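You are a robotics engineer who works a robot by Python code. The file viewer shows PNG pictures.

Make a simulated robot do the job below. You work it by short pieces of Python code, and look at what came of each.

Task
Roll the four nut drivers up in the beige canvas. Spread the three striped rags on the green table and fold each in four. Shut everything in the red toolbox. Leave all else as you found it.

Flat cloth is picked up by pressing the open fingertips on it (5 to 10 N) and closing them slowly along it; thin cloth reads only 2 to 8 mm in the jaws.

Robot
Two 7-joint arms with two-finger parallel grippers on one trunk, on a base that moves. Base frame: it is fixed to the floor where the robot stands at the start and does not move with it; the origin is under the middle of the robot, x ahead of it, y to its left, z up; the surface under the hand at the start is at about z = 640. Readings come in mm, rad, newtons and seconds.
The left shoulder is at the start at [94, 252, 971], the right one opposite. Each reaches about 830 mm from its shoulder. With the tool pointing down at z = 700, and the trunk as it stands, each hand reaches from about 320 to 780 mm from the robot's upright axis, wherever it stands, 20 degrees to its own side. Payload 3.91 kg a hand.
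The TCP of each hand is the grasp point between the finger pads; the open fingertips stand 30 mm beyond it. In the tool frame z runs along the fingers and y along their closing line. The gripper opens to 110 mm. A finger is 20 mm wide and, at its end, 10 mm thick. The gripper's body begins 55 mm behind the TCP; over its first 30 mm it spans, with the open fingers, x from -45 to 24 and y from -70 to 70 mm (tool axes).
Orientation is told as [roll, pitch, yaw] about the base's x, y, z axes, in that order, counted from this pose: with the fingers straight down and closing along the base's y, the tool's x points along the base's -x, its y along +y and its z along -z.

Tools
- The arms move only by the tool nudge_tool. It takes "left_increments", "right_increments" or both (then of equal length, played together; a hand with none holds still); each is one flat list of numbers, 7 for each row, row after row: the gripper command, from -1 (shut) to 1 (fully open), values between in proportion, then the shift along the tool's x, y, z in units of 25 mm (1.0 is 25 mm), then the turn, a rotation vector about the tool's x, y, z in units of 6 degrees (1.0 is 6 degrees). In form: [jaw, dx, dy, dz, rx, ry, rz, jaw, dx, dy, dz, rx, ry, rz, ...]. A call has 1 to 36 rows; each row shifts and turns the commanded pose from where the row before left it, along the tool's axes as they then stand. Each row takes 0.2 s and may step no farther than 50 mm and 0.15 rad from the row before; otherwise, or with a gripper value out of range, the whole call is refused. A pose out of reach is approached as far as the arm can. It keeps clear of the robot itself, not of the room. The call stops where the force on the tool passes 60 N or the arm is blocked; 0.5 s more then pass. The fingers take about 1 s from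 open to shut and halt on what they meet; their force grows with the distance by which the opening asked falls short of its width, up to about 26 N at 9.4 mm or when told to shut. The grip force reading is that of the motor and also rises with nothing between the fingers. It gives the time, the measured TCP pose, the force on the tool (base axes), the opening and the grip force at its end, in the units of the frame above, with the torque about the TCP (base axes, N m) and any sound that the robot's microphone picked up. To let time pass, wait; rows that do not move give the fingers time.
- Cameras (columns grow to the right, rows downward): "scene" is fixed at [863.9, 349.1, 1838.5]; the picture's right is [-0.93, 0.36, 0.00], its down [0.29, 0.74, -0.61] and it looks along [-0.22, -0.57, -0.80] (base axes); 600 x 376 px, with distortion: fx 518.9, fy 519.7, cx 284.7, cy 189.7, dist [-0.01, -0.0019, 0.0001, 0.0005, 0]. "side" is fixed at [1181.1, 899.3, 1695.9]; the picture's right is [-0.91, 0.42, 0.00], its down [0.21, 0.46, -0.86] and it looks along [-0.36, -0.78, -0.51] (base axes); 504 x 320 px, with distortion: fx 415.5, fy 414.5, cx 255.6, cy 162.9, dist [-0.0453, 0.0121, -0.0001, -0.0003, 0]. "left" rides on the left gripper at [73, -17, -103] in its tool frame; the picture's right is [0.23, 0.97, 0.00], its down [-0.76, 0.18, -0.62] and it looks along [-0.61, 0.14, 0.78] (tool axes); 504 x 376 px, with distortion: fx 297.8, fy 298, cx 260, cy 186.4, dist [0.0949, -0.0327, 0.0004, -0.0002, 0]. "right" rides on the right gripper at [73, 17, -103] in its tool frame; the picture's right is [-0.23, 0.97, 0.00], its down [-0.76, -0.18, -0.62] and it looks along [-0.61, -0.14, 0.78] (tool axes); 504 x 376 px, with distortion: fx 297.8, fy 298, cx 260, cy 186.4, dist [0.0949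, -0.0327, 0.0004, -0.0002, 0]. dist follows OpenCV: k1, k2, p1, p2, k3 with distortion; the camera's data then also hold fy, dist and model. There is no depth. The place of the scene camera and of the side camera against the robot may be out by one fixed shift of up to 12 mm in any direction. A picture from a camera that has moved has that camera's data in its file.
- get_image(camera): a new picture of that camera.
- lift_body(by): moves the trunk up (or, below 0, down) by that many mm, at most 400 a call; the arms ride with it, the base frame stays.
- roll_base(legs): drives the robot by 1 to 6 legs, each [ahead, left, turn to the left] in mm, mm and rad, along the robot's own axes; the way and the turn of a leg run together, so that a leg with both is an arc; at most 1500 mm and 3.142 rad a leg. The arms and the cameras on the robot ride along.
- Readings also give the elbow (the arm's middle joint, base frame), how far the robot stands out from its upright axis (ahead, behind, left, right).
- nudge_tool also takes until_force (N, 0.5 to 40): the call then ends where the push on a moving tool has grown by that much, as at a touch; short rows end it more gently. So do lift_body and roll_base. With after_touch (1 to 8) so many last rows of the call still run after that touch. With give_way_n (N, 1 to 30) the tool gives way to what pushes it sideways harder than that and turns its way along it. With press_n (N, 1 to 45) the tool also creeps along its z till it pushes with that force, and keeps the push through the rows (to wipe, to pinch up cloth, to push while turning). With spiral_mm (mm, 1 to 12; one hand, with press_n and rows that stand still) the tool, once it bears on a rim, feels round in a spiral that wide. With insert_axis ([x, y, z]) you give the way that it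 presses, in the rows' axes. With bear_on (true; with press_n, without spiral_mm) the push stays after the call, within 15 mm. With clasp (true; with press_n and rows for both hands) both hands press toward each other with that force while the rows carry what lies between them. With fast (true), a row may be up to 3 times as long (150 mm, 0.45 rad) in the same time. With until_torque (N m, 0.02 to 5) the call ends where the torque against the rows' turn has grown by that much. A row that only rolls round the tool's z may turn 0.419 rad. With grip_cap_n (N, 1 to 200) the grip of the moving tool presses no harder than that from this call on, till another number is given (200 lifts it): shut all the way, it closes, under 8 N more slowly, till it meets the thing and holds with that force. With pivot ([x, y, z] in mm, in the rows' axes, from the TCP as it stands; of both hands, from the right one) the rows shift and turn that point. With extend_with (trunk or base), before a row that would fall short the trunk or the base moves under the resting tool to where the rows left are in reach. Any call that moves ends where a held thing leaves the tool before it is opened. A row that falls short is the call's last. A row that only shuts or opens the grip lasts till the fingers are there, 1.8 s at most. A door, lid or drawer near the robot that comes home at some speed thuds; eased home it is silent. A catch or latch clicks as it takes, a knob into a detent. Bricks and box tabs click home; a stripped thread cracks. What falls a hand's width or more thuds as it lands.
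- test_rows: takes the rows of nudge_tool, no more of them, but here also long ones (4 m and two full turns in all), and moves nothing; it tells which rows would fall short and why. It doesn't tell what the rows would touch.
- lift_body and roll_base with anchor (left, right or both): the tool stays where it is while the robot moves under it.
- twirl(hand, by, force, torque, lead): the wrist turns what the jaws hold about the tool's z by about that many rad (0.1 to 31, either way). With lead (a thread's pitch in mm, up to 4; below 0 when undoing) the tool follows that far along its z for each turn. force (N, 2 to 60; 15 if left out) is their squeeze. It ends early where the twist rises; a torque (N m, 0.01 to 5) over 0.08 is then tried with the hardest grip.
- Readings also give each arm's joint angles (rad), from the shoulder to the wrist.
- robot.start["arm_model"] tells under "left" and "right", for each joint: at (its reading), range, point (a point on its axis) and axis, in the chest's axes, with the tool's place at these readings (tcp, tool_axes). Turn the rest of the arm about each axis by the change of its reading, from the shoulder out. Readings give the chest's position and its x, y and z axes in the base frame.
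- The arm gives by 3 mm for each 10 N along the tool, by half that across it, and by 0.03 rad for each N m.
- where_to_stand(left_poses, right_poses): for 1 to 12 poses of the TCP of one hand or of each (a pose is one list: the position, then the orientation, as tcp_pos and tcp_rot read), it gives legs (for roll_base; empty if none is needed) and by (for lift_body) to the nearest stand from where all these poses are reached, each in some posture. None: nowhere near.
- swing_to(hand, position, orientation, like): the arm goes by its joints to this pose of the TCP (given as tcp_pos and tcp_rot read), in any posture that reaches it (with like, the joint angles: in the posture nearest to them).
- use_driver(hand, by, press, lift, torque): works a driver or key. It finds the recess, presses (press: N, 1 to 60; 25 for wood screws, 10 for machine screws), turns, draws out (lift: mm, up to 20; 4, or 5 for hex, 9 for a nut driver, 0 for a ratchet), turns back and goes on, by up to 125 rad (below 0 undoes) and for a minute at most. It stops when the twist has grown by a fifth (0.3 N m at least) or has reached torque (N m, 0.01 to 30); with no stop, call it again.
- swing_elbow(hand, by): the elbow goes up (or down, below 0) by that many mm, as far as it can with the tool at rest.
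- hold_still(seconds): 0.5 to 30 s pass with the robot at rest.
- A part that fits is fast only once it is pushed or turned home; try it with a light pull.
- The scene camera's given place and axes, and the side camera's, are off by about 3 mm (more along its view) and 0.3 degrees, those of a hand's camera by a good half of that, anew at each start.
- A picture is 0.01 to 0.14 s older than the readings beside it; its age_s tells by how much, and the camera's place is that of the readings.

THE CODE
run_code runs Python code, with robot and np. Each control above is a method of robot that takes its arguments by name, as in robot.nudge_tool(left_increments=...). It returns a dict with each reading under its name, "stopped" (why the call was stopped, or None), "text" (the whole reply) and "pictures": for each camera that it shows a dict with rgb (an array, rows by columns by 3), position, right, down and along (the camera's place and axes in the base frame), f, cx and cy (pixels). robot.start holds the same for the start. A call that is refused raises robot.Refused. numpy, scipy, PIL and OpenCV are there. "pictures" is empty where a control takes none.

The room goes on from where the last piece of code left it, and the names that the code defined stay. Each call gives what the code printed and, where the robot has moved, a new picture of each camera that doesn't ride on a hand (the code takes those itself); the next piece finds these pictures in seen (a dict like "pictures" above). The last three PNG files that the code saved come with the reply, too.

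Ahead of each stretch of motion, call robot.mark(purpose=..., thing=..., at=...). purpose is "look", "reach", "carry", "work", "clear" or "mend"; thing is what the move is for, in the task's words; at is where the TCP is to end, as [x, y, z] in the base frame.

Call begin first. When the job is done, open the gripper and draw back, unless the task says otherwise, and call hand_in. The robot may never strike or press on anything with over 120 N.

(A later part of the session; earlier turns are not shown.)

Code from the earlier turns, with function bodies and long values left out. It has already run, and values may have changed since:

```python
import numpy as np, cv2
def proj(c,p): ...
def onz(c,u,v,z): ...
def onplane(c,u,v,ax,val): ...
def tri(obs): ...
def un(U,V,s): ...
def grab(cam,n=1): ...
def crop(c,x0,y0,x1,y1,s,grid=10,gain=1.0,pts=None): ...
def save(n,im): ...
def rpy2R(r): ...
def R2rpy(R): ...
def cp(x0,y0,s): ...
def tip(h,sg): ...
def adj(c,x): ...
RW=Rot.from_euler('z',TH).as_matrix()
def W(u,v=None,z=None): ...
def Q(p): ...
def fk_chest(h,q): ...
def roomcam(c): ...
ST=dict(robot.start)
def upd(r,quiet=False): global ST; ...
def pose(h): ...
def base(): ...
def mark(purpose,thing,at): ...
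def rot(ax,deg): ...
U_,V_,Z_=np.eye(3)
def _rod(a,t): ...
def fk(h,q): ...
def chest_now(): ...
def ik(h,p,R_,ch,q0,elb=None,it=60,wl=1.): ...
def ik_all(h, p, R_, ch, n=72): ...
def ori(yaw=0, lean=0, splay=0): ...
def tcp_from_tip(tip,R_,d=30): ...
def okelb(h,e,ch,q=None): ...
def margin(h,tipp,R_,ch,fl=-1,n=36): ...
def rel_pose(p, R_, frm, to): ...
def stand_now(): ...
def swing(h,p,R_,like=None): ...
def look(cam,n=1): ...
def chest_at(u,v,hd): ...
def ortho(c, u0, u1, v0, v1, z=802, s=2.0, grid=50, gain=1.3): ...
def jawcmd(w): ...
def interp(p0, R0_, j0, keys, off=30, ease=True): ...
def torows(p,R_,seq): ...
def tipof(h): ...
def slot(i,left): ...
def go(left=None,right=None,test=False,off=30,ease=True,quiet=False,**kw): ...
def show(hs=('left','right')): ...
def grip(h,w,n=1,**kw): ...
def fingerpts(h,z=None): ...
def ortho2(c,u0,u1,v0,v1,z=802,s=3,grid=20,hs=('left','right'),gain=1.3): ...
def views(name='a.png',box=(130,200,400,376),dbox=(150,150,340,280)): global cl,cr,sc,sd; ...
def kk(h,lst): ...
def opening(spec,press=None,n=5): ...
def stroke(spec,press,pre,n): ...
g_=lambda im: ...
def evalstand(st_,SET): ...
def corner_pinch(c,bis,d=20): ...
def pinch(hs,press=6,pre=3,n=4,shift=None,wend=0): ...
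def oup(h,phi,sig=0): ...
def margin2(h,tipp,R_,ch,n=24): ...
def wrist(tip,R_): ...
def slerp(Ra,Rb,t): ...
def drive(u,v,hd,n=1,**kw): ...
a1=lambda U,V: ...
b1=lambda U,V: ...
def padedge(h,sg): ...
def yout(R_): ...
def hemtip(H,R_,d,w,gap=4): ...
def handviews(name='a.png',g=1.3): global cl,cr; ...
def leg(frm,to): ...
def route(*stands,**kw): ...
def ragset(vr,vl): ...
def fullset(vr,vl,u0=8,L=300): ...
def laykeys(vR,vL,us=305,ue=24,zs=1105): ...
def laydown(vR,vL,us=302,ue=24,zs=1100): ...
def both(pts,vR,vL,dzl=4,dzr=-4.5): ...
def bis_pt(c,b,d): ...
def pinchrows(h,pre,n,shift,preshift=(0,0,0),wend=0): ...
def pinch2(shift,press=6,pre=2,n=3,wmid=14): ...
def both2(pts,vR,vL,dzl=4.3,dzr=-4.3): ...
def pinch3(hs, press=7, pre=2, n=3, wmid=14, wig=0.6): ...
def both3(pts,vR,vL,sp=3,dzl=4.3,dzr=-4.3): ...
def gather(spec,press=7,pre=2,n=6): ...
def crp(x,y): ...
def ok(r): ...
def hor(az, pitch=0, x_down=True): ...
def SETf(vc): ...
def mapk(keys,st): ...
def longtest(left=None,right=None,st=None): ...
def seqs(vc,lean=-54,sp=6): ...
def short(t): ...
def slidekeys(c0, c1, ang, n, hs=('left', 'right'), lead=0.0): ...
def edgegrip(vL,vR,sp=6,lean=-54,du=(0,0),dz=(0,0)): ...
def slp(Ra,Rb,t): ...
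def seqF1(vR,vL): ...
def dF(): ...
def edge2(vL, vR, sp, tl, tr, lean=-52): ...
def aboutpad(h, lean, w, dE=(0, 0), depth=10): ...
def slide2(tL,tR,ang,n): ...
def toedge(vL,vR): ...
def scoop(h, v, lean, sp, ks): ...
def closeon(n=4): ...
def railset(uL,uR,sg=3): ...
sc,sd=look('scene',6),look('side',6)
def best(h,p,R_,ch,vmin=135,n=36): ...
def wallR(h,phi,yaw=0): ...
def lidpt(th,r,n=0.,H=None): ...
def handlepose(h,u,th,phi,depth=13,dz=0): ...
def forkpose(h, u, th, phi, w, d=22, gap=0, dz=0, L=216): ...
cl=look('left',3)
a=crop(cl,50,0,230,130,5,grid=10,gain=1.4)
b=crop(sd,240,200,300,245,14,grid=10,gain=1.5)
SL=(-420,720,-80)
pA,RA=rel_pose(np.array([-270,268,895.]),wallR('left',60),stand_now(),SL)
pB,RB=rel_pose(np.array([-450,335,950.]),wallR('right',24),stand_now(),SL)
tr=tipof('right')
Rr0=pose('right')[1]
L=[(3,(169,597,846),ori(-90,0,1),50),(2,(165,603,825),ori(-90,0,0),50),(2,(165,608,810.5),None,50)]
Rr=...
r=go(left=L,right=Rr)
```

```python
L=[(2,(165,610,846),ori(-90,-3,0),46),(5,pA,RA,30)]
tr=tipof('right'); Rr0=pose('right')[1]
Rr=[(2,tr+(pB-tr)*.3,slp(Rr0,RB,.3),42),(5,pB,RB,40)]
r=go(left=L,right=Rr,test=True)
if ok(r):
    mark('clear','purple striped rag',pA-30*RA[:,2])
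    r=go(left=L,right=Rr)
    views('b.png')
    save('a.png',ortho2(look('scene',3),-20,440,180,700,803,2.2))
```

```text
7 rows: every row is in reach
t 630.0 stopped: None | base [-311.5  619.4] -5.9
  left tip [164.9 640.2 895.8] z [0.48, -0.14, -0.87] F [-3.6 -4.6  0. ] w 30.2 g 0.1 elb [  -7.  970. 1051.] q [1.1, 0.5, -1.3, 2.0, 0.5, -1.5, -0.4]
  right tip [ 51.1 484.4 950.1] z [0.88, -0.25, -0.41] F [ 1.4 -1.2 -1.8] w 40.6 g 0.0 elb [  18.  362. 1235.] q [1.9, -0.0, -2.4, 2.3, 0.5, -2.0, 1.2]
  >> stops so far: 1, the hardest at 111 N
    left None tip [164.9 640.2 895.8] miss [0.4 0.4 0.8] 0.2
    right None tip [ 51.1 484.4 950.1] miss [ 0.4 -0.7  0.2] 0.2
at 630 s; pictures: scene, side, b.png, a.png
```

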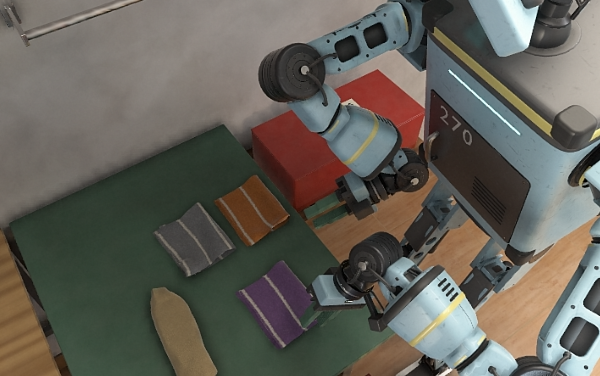

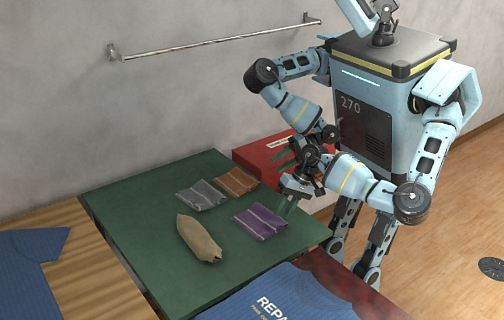

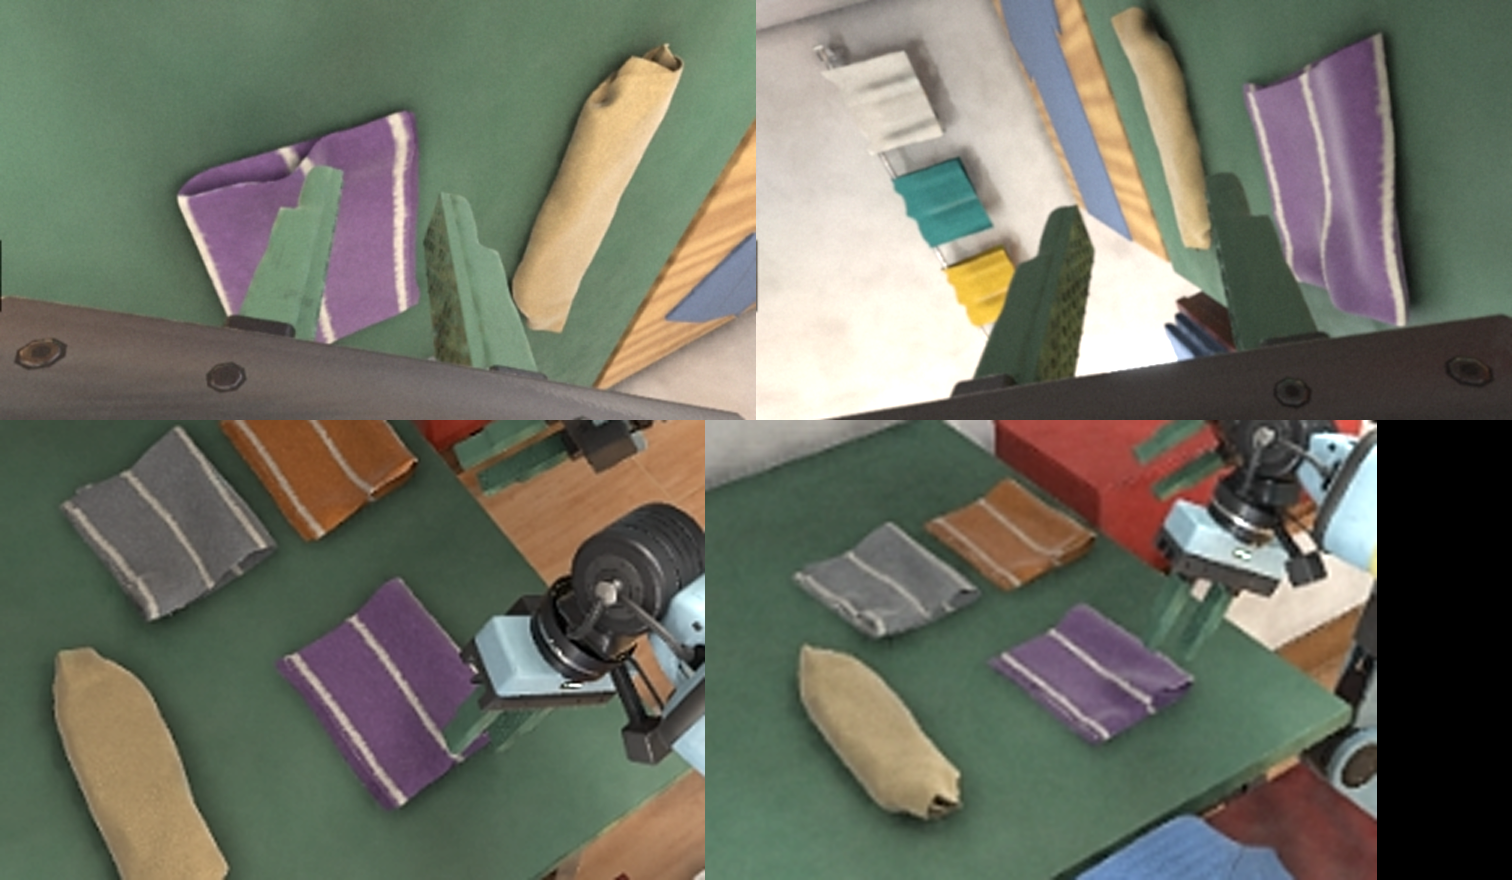

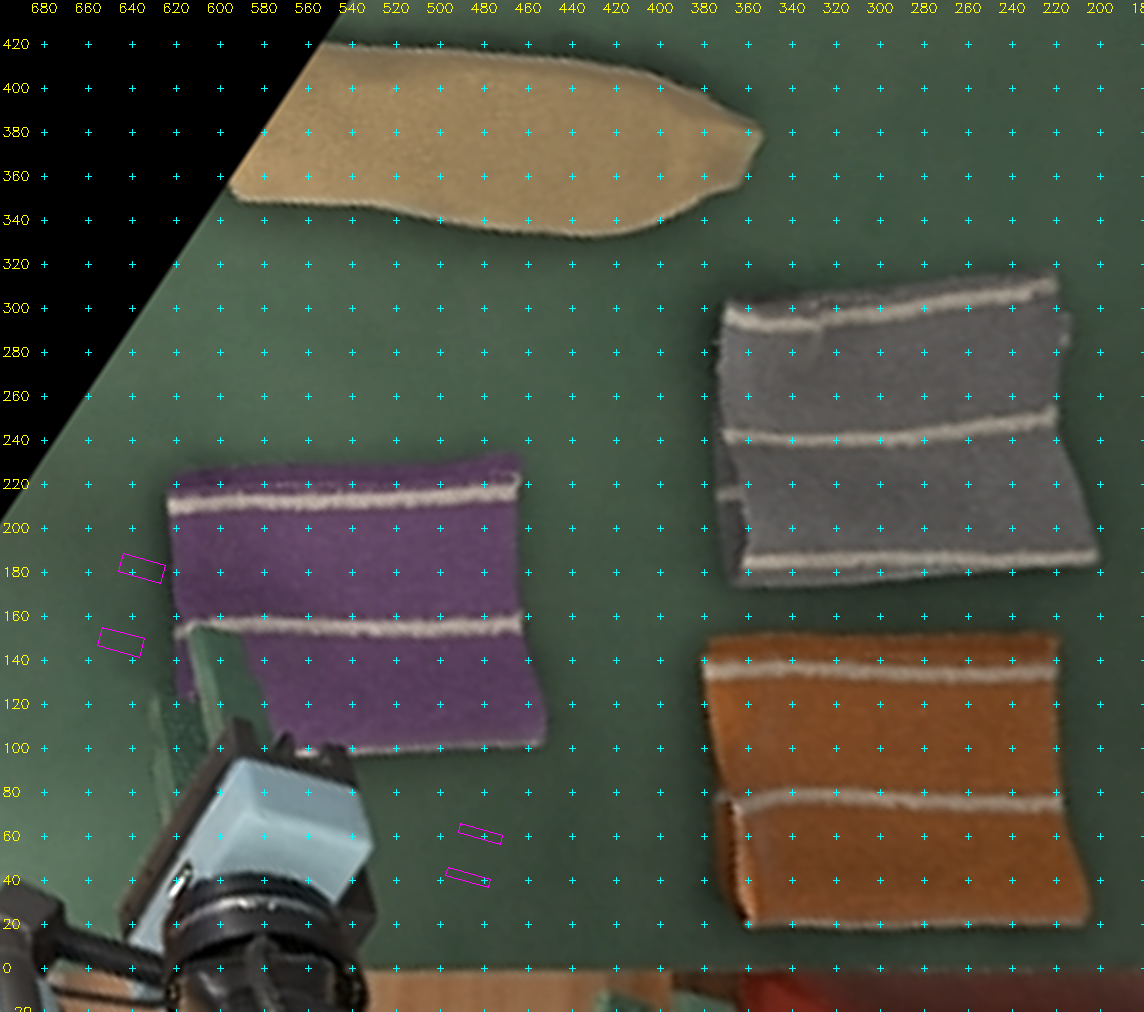

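```python
mark('reach','red toolbox lid',(-270,283,921))
r=route(SL)
cl,cr=look('left',3),look('right',3)
pts=[(u,v,z) for u in(-508,-56) for v in(59,275) for z in(650,798)]+[(-343,225,828),(-224,225,828),(-343,225,798),(-224,225,798)]
save('a.png',np.hstack([crop(cl,0,0,504,300,1.95,grid=20,gain=1.2,pts=pts),crop(cr,0,0,504,300,1.95,grid=20,gain=1.2,pts=pts)]))
```

```text
t 633.6 stopped: None | base [-424.1  723.8] -80.1
  left tip [-273.9  266.3  895.7] z [0.0, -0.5, -0.87] F [-5.4  2.4  0.1] w 30.2 g 0.1 elb [  -4.  521. 1051.] q [1.1, 0.5, -1.3, 2.0, 0.5, -1.5, -0.4]
  right tip [-454.7  333.   949.9] z [-0.0, -0.91, -0.41] F [-0.8 -1.9 -1.6] w 40.6 g 0.2 elb [-582.  332. 1235.] q [1.9, -0.0, -2.4, 2.3, 0.5, -2.0, 1.2]
  >> stops so far: 1, the hardest at 111 N
at 634 s; pictures: scene, side, a.png
```

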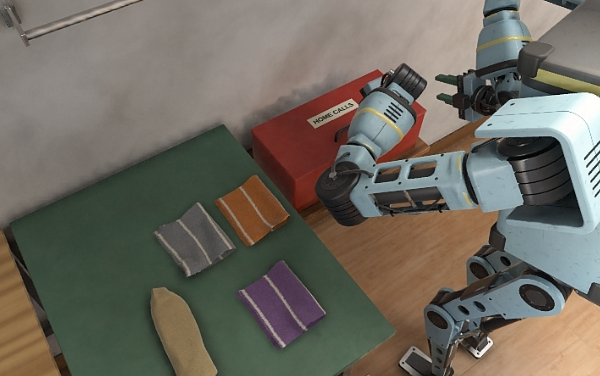

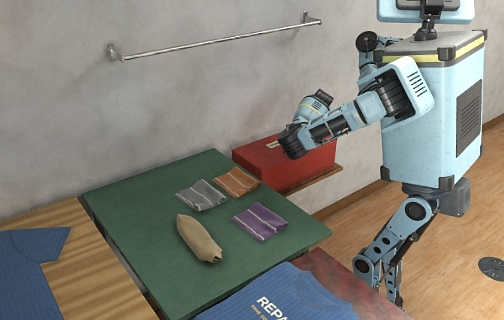

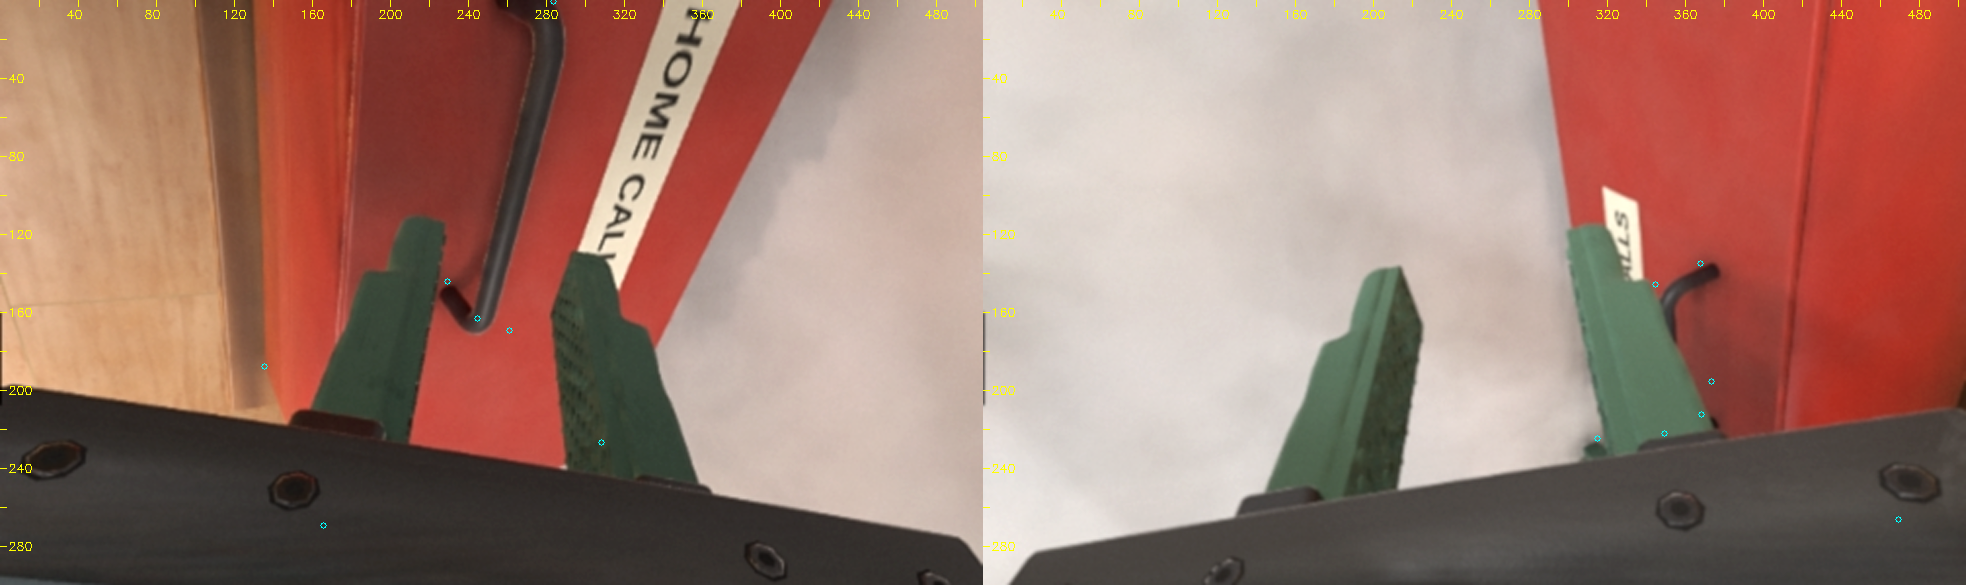

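```python
cl,cr=look('left',6),look('right',6)
ptsL=np.array([(u,225,829) for u in range(-340,-215,20)]+[(u,275,798) for u in range(-400,-215,30)]+[(u,59,798) for u in range(-400,-140,40)])
ptsR=np.array([(u,275,790) for u in range(-500,-300,25)]+[(u,59,790) for u in range(-500,-300,40)]+[(-343,225,790),(-343,225,820)])
save('a.png',np.hstack([crop(cl,140,0,320,200,5,grid=10,gain=1.3,pts=ptsL),crop(cr,280,0,460,200,5,grid=10,gain=1.1,pts=ptsR)]))
for px in((278,60),(266,100),(252,145)):
    print([onz(cl,*px,z).round(1).tolist() for z in(826,830,834)])
for px in((229,149),(262,1),(185,20),(177,140),(395,60),(350,150)):
    print(px,[onz(cl,*px,z).round(1).tolist() for z in(798,802)])
for px in((374,139),(429,20),(413,180),(290,20),(299,100)):
    print(px,[onz(cr,*px,z).round(1).tolist() for z in(790,794)])
```

```text
[[-258.0, 216.3, 826.0], [-256.7, 219.3, 830.0], [-255.4, 222.3, 834.0]]
[[-287.0, 217.8, 826.0], [-285.0, 220.8, 830.0], [-283.1, 223.7, 834.0]]
[[-326.5, 220.3, 826.0], [-323.7, 223.2, 830.0], [-320.8, 226.1, 834.0]]
(229, 149) [[-348.6, 224.2, 798.0], [-345.7, 226.7, 802.0]]
(262, 1) [[-230.6, 220.8, 798.0], [-230.0, 223.3, 802.0]]
(185, 20) [[-248.3, 273.0, 798.0], [-247.3, 274.4, 802.0]]
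(177, 140) [[-334.8, 273.5, 798.0], [-332.2, 275.0, 802.0]]
(395, 60) [[-260.3, 51.1, 798.0], [-259.1, 57.0, 802.0]]
(350, 150) [[-369.2, 49.9, 798.0], [-365.9, 55.8, 802.0]]
(374, 139) [[-334.2, 225.4, 790.0], [-338.0, 230.1, 794.0]]
(429, 20) [[-455.2, 278.2, 790.0], [-456.7, 281.8, 794.0]]
(413, 180) [[-310.1, 281.7, 790.0], [-314.5, 285.3, 794.0]]
(290, 20) [[-442.3, 64.5, 790.0], [-444.0, 72.4, 794.0]]
(299, 100) [[-331.9, 57.5, 790.0], [-335.8, 65.6, 794.0]]
at 634 s; pictures: a.png
```

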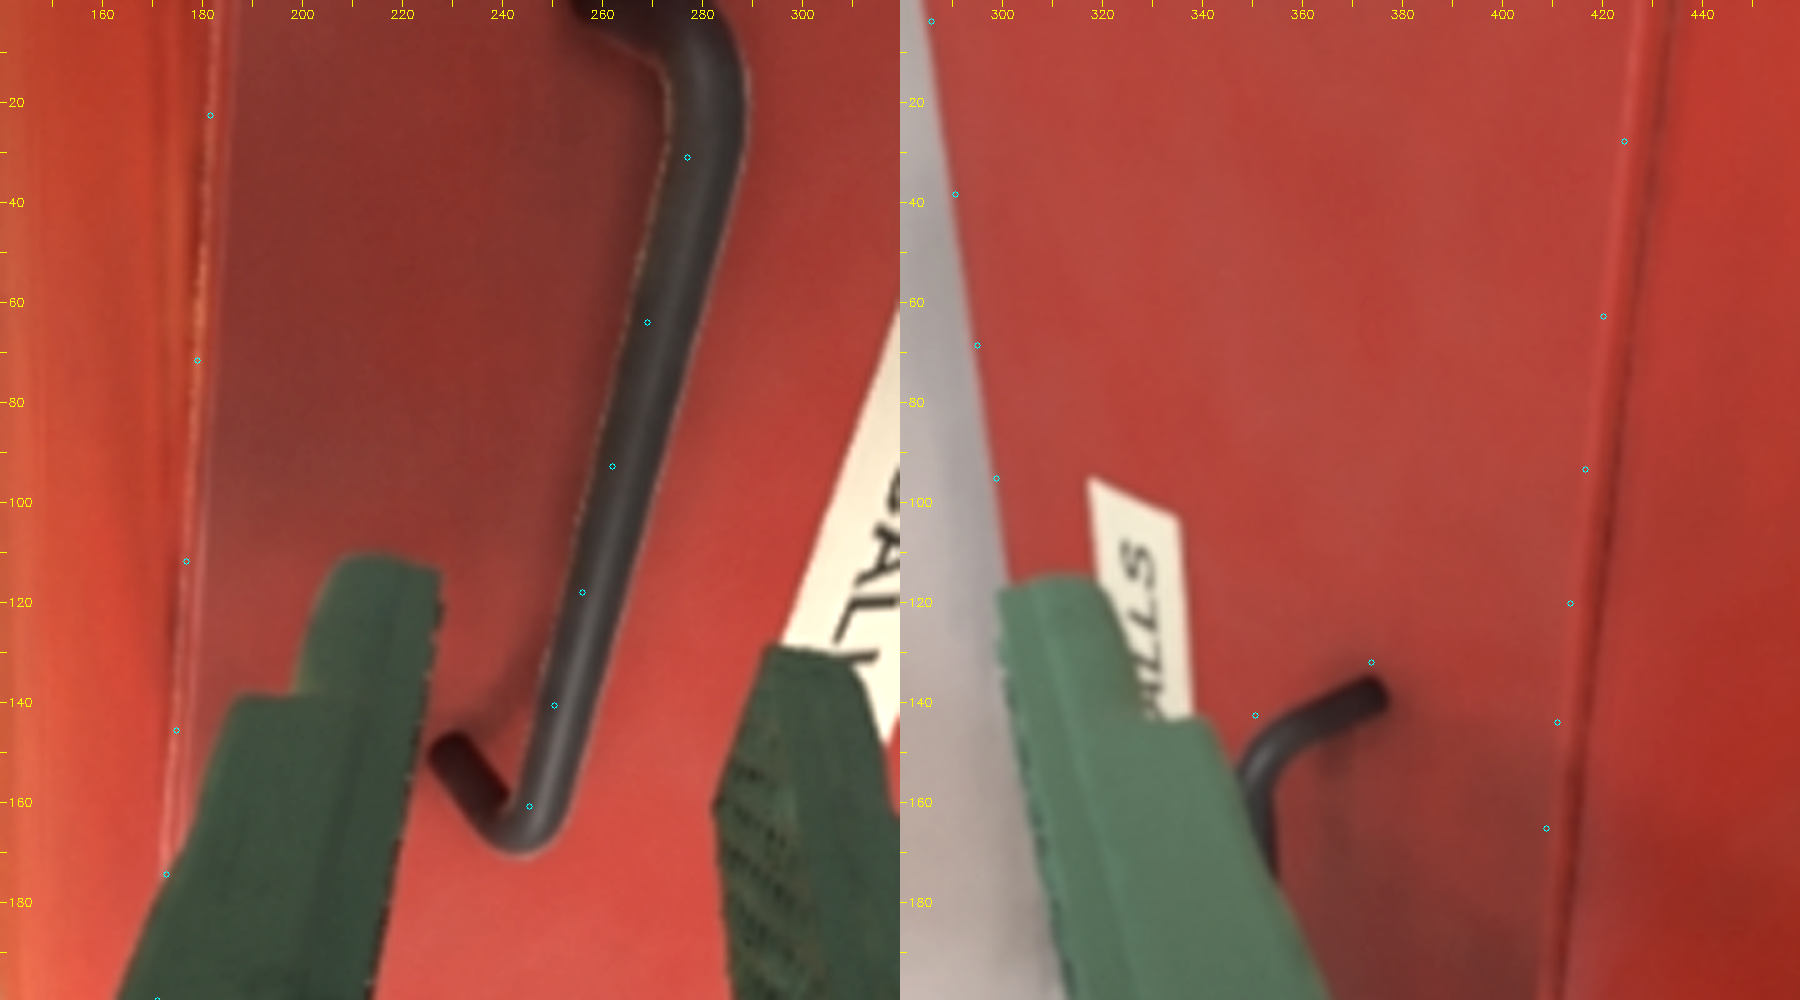

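```python
HG=np.array([58.,799.]); 
def handlepose(h,u,th,phi,depth=13,dz=0,H=None):
    b=lidpt(th,167,34.5,H); R_=wallR(h,phi); return np.array([u,b[0],b[1]+dz])+depth*R_[:,2],R_
FK=[(1,*forkpose('right',-450,th,phi,34,dz=-10),34) for th,phi in((25,22),(42,28),(60,36),(80,42),(100,48))]
print(longtest(right=FK))
ch=chest_now()
for k in FK:
    q,m,e=best('right',k[1],k[2],ch); print(k[1].round(),q.round(1),round(m,2),e.round())
p,R_=handlepose('left',-278,0,60); print(p)
L=[(3,p-26*R_[:,2],R_,28),(2,p,R_,26)]
r=go(left=L,test=True)
if ok(r):
    mark('reach','red toolbox lid',p-30*R_[:,2])
    r=go(left=L)
    handviews('a.png')
```

```text
every row is in reach
[-450.  227.  887.] [ 0.5  0.4 -1.   1.9 -0.7 -1.4 -0.3] 0.57 [-742.  528.  937.]
[-450.  194.  934.] [ 0.6  0.3 -0.9  2.  -0.5 -1.5 -0.5] 0.51 [-716.  510.  940.]
[-450.  145.  971.] [ 1.8  0.5 -2.   1.9  0.5 -1.4  0.4] 0.56 [-732.  327. 1226.]
[-450.   80.  993.] [ 1.8  0.5 -1.8  1.7  0.6 -1.3  0.1] 0.74 [-736.  328. 1218.]
[-450.   12.  991.] [ 1.7  0.4 -1.6  1.3  0.8 -1.2 -0.3] 0.79 [-707.  325. 1195.]
[-278.   218.5  822.2]
5 rows: every row is in reach
t 635.7 stopped: None | base [-424.2  724. ] -80.1
  left tip [-278.9  219.2  822. ] z [0.0, -0.5, -0.87] F [-5.4  2.4 -0.1] w 27.2 g 0.1 elb [ -35.  516. 1032.] q [1.1, 0.4, -1.3, 1.6, 0.5, -1.3, -0.5]
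  >> stops so far: 1, the hardest at 111 N
    left None tip [-278.9  219.2  822. ] miss [-1.   0.7 -0.2] 0.1
at 636 s; pictures: scene, side, a.png
```

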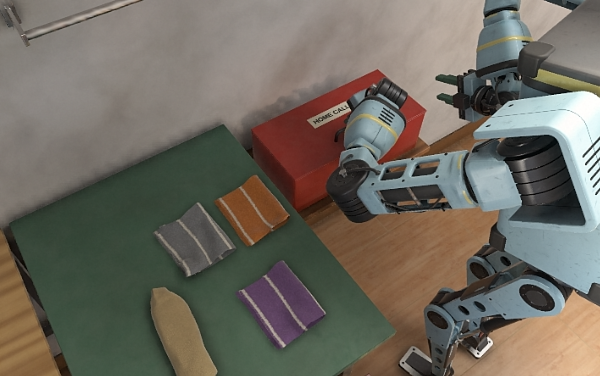

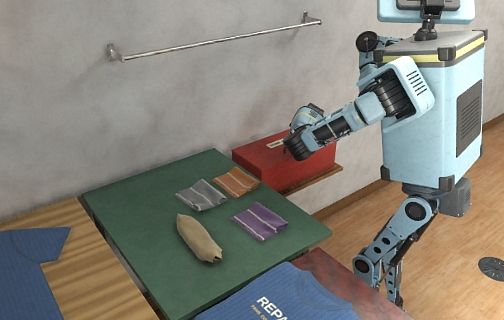

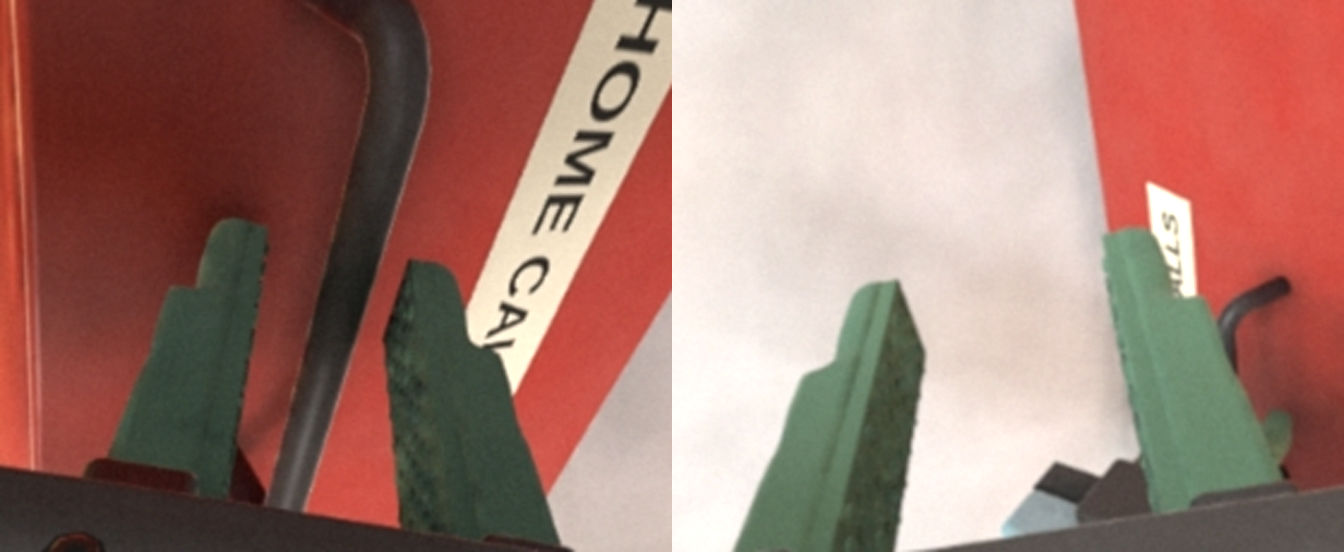

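```python
for px in((283.3,70),(259.6,157.5),(240,228)):
    print([onz(cl,*px,z).round(1).tolist() for z in(826,830,834)])
# rod width in px -> distance
a=onz(cl,120+318/2.4,20+280/2.4,832); b=onz(cl,120+378/2.4,20+280/2.4,832); print(a,b)
print(proj(cl,fingerpts('left')).round(0).tolist())
for px in((120+38/2.4,20+300/2.4),(120+672/2.4,20+295/2.4)):
    print([onz(cl,*px,z).round(1).tolist() for z in(798,802,806)])
```

```text
[[-242.9, 220.5, 826.0], [-241.4, 223.6, 830.0], [-240.0, 226.8, 834.0]]
[[-287.0, 220.2, 826.0], [-283.9, 223.4, 830.0], [-280.7, 226.5, 834.0]]
[[-340.1, 220.2, 826.0], [-334.8, 223.3, 830.0], [-329.6, 226.5, 834.0]]
[-270.1  232.   832. ] [-271.3  217.9  832. ]
[[293.0, 128.0], [312.0, 132.0], [300.0, 164.0], [282.0, 161.0], [238.0, 116.0], [217.0, 111.0], [212.0, 147.0], [231.0, 151.0]]
[[-292.6, 273.1, 798.0], [-289.9, 273.9, 802.0], [-287.3, 274.8, 806.0]]
[[-313.3, 46.4, 798.0], [-310.0, 54.3, 802.0], [-306.7, 62.1, 806.0]]
at 636 s; pictures: none, as the robot has not moved
```

```python
Fa=np.array(ST['left_wrist_force'])@RW
r=go(left=[(3,None,None,0)],ease=False)
print((np.array(ST['left_wrist_force'])@RW-Fa).round(1), ST['left_wrist_torque'] if 'left_wrist_torque' in ST else [k for k in ST if 'torque' in k])
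t0,RA0=tipof('left'),pose('left')[1]
def arc(t0,R0_,th,H=None):
    H=HG if H is None else H; c=np.array([0,H[0],H[1]]); Rx=rot(U_,th); return c+Rx@(t0-c),Rx@R0_
if 5<ST['left_grip_width']<14:
    L=[(1,*arc(t0,RA0,th),None) for th in(1.5,3.5,6)]
    mark('work','red toolbox lid',L[-1][1]-30*L[-1][2][:,2])
    r=go(left=L,ease=False,until_force=22)
    print((np.array(ST['left_wrist_force'])@RW-Fa).round(1))
    views('b.png',box=(230,40,440,230),dbox=(215,90,355,210))
```

```text
t 637.3 stopped: None | base [-424.2  724. ] -80.1
  left tip [-279.5  217.5  822.7] z [-0.0, -0.5, -0.87] F [-7.2 -0.4  0.1] w 9.8 g 26.0 elb [ -35.  515. 1032.] q [1.1, 0.4, -1.3, 1.6, 0.5, -1.3, -0.5]
  >> stops so far: 1, the hardest at 111 N
    left None tip [-279.5  217.5  822.7] miss [-0.6 -1.6  0.7] 0.3
[-1.8 -2.8  0.2] ['left_torque', 'right_torque']
t 638.4 stopped: None | base [-424.2  724. ] -80.1
  left tip [-279.8  214.9  836.9] z [-0.0, -0.41, -0.91] F [-2.5 -2.9 -4.2] w 9.8 g 25.6 elb [ -41.  501. 1045.] q [1.1, 0.3, -1.3, 1.6, 0.6, -1.4, -0.6]
  >> stops so far: 1, the hardest at 111 N
    left None tip [-279.8  214.9  836.9] miss [-0.1  0.6 -2.4] 0.3
[ 2.9 -5.3 -4.1]
at 638 s; pictures: scene, side, b.png
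```

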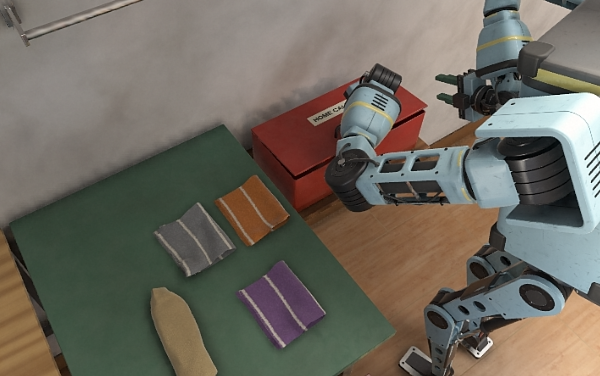

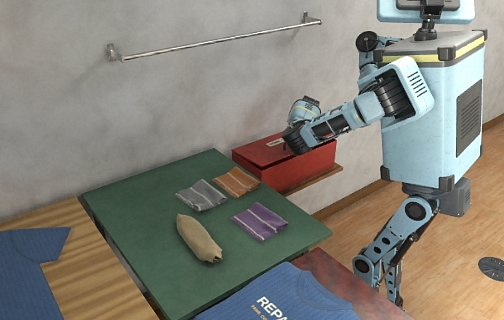

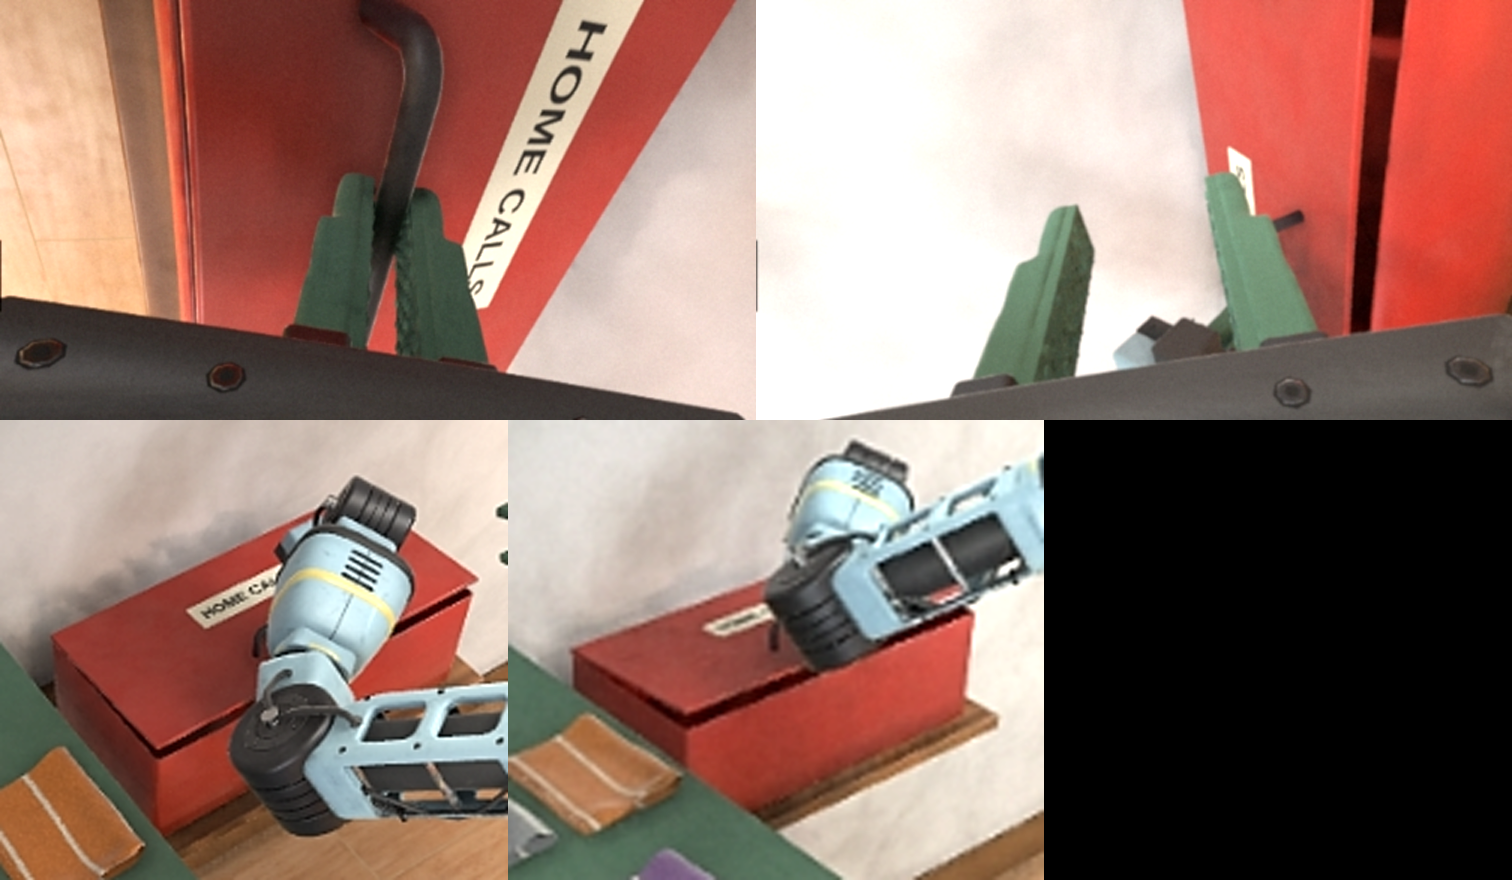

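```python
t1,RA1=tipof('left'),pose('left')[1]
HL=np.array([58.,796.]); HR=np.array([60.,788.])
L=[(1,*arc(t1,RA1,th,HL),None) for th in(2,5.5,9.5,13.5,17,20,22)]
e=lidpt(27,218,0,HR); RBf=wallR('right',24); pre=np.array([-450,e[0],e[1]])-32*RBf[:,2]
Rr=[(7,pre,RBf,40)]
r=go(left=L,right=Rr,ease=False,test=True)
if ok(r):
    mark('work','red toolbox lid',L[-1][1]-30*L[-1][2][:,2])
    r=go(left=L,right=Rr,ease=False)
    print((np.array(ST['left_wrist_force'])@RW-Fa).round(1))
    views('b.png',box=(230,40,440,230),dbox=(215,90,355,210))
```

```text
7 rows: every row is in reach
t 640.3 stopped: None | base [-424.2  724. ] -80.1
  left tip [-280.   189.1  893.9] z [-0.01, -0.03, -1.0] F [-4.  -0.2 -4.4] w 9.8 g 25.9 elb [ -98.  446. 1101.] q [1.3, 0.1, -1.2, 1.1, 1.0, -1.6, -0.9]
  right tip [-450.3  283.7  899.9] z [-0.0, -0.91, -0.41] F [-0.9 -2.1 -1.3] w 40.6 g 0.2 elb [-588.  331. 1218.] q [1.8, -0.0, -2.5, 2.1, 0.4, -1.8, 1.1]
  >> stops so far: 1, the hardest at 111 N
    left None tip [-280.   189.1  893.9] miss [-0.1  0.8  1.2] 0.3
    right None tip [-450.3  283.7  899.9] miss [-0.2  0.2 -0.1] 0.3
[ 1.4 -2.6 -4.3]
at 640 s; pictures: scene, side, b.png
```

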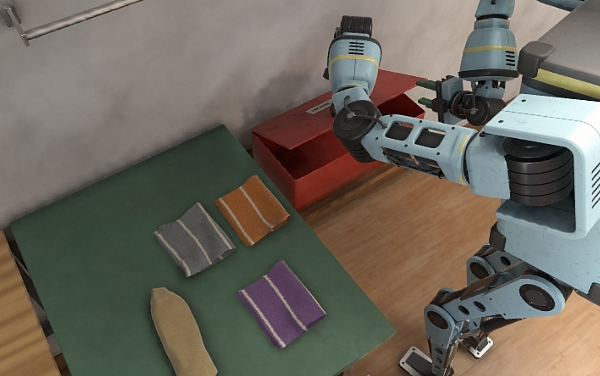

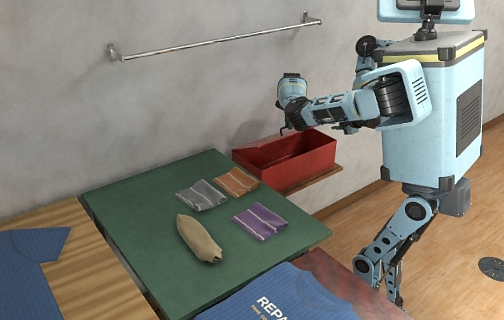

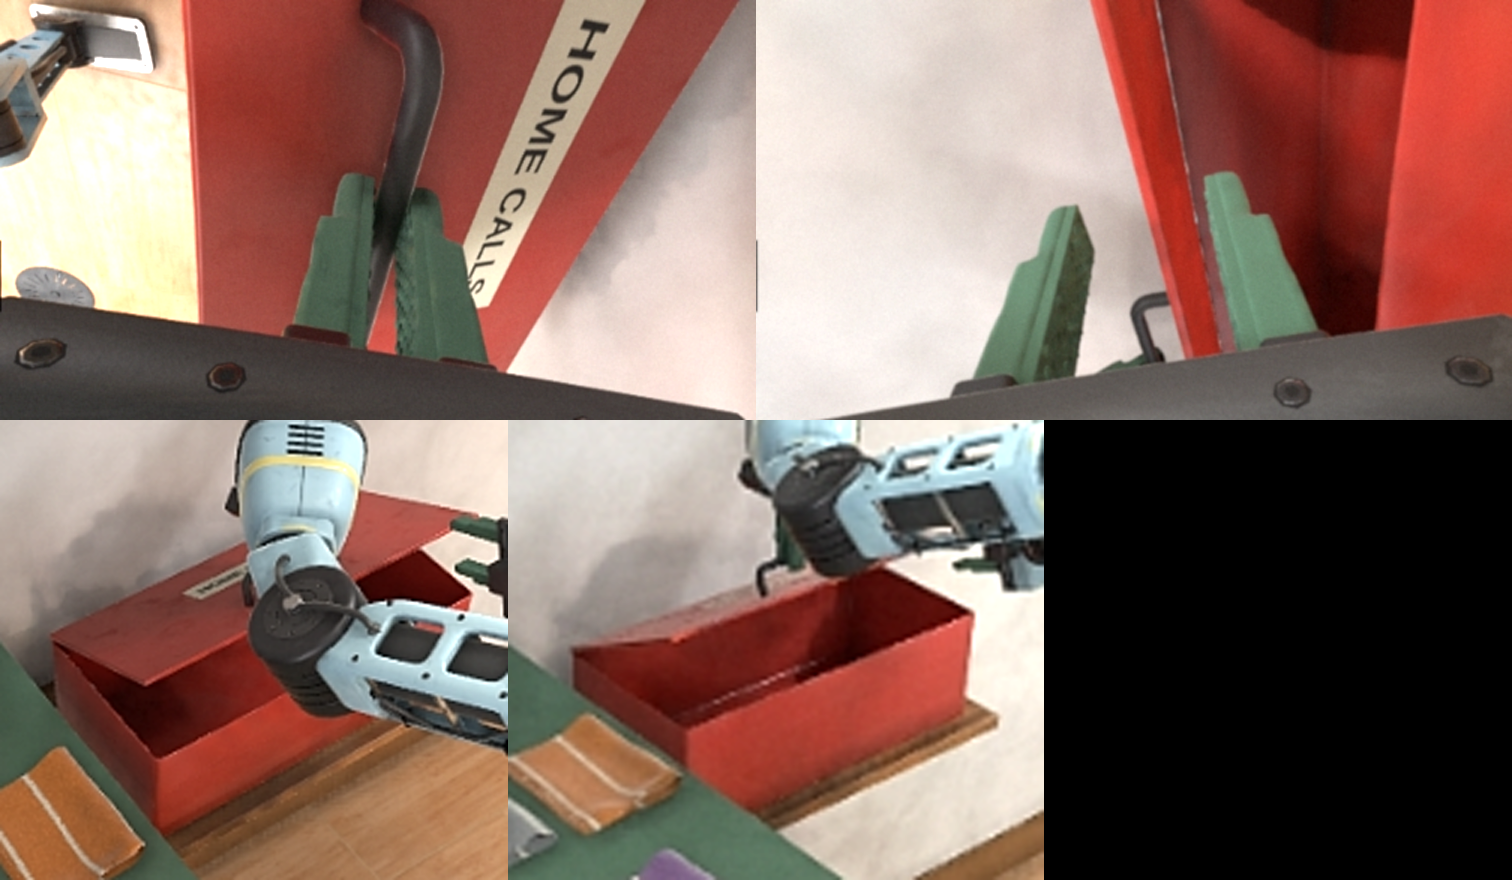

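```python
cr=look('right',4); sc,sd=look('scene',4),look('side',4)
def lidline(th,r,n,H,us): 
    e=lidpt(th,r,n,H); return [(u,e[0],e[1]) for u in us]
pts=np.array(lidline(27,218,2,HR,range(-480,-300,25))+lidline(27,218,-2,HR,range(-480,-300,25))+[(u,279,786) for u in range(-480,-300,25)]+[(u,60,786) for u in range(-480,-200,50)])
save('a.png',crop(cr,180,0,460,250,4,grid=10,gain=1.1,pts=np.vstack([pts,fingerpts('right')])))
HS=np.array([59,796.])
p2=np.array(lidline(27,216,0,HS,(-508,-56))+[(u,v,z) for u in(-508,-56) for v in(59,275) for z in(650,794)])
save('b.png',np.hstack([crop(sc,240,55,440,225,5,grid=10,gain=1.4,pts=p2),crop(sd,225,105,345,190,8,grid=10,gain=1.4,pts=p2).repeat(1,0)[:680].copy() if False else np.pad(crop(sd,225,105,345,211,8,grid=10,gain=1.6,pts=p2),((0,2),(0,0),(0,0)))]))
```

```text
at 640 s; pictures: a.png, b.png
```

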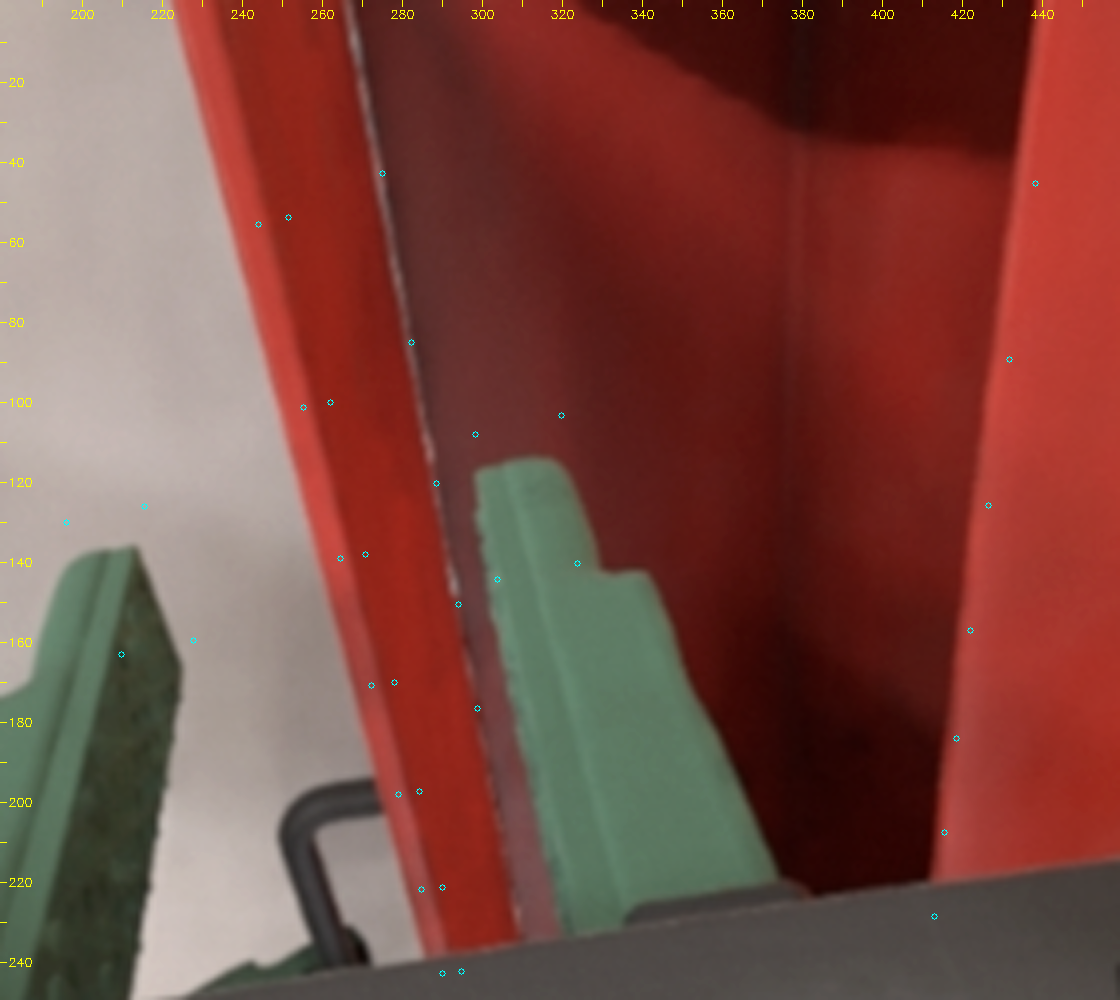

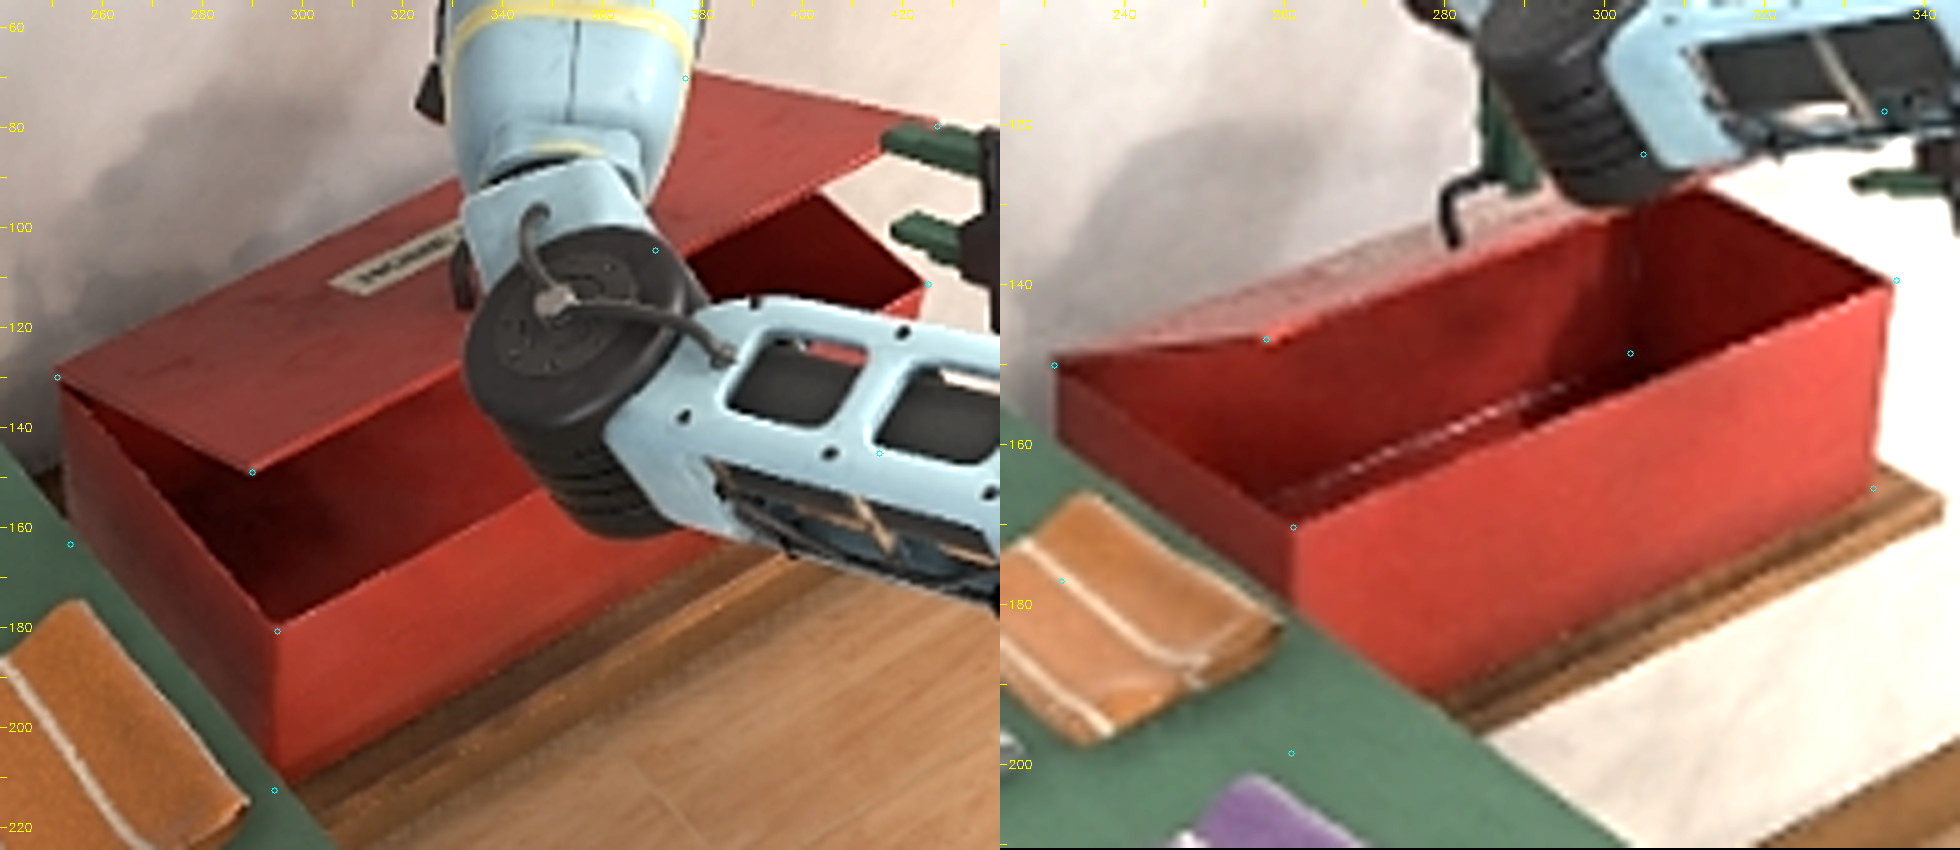

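```python
HR=np.array([60.,789.5])
def forkpose(h,u,th,phi,w,d=24,gap=0,L=218,H=None):
    k=lidpt(th,L-d,-gap,HR if H is None else H); R_=wallR(h,phi); up=np.array([0,-np.sin(np.radians(phi)),np.cos(np.radians(phi))])
    return np.array([u,k[0],k[1]])+w/2*up,R_
Rr=[(3,*forkpose('right',-450,27,23,36,26,8),36),(2,*forkpose('right',-450,27,22,30,26,1),30)]
r=go(right=Rr,test=True)
if ok(r):
    mark('reach','red toolbox lid',Rr[-1][1]-30*Rr[-1][2][:,2])
    r=go(right=Rr)
    print(np.array(ST['left_wrist_force'])@RW-Fa)
    handviews('a.png',1.1)
```

```text
5 rows: every row is in reach
t 641.7 stopped: None | base [-424.2  723.9] -80.1
  right tip [-449.   225.8  888.4] z [0.01, -0.93, -0.38] F [-0.3 -1.2 -4. ] w 30.1 g 1.1 elb [-638.  325. 1193.] q [1.7, 0.1, -2.4, 1.9, 0.2, -1.7, 0.9]
  >> stops so far: 1, the hardest at 111 N
    right None tip [-449.   225.8  888.4] miss [ 0.8 -0.1 -1.1] 0.4
[ 1.3 -3.9 -2.6]
at 642 s; pictures: scene, side, a.png
```

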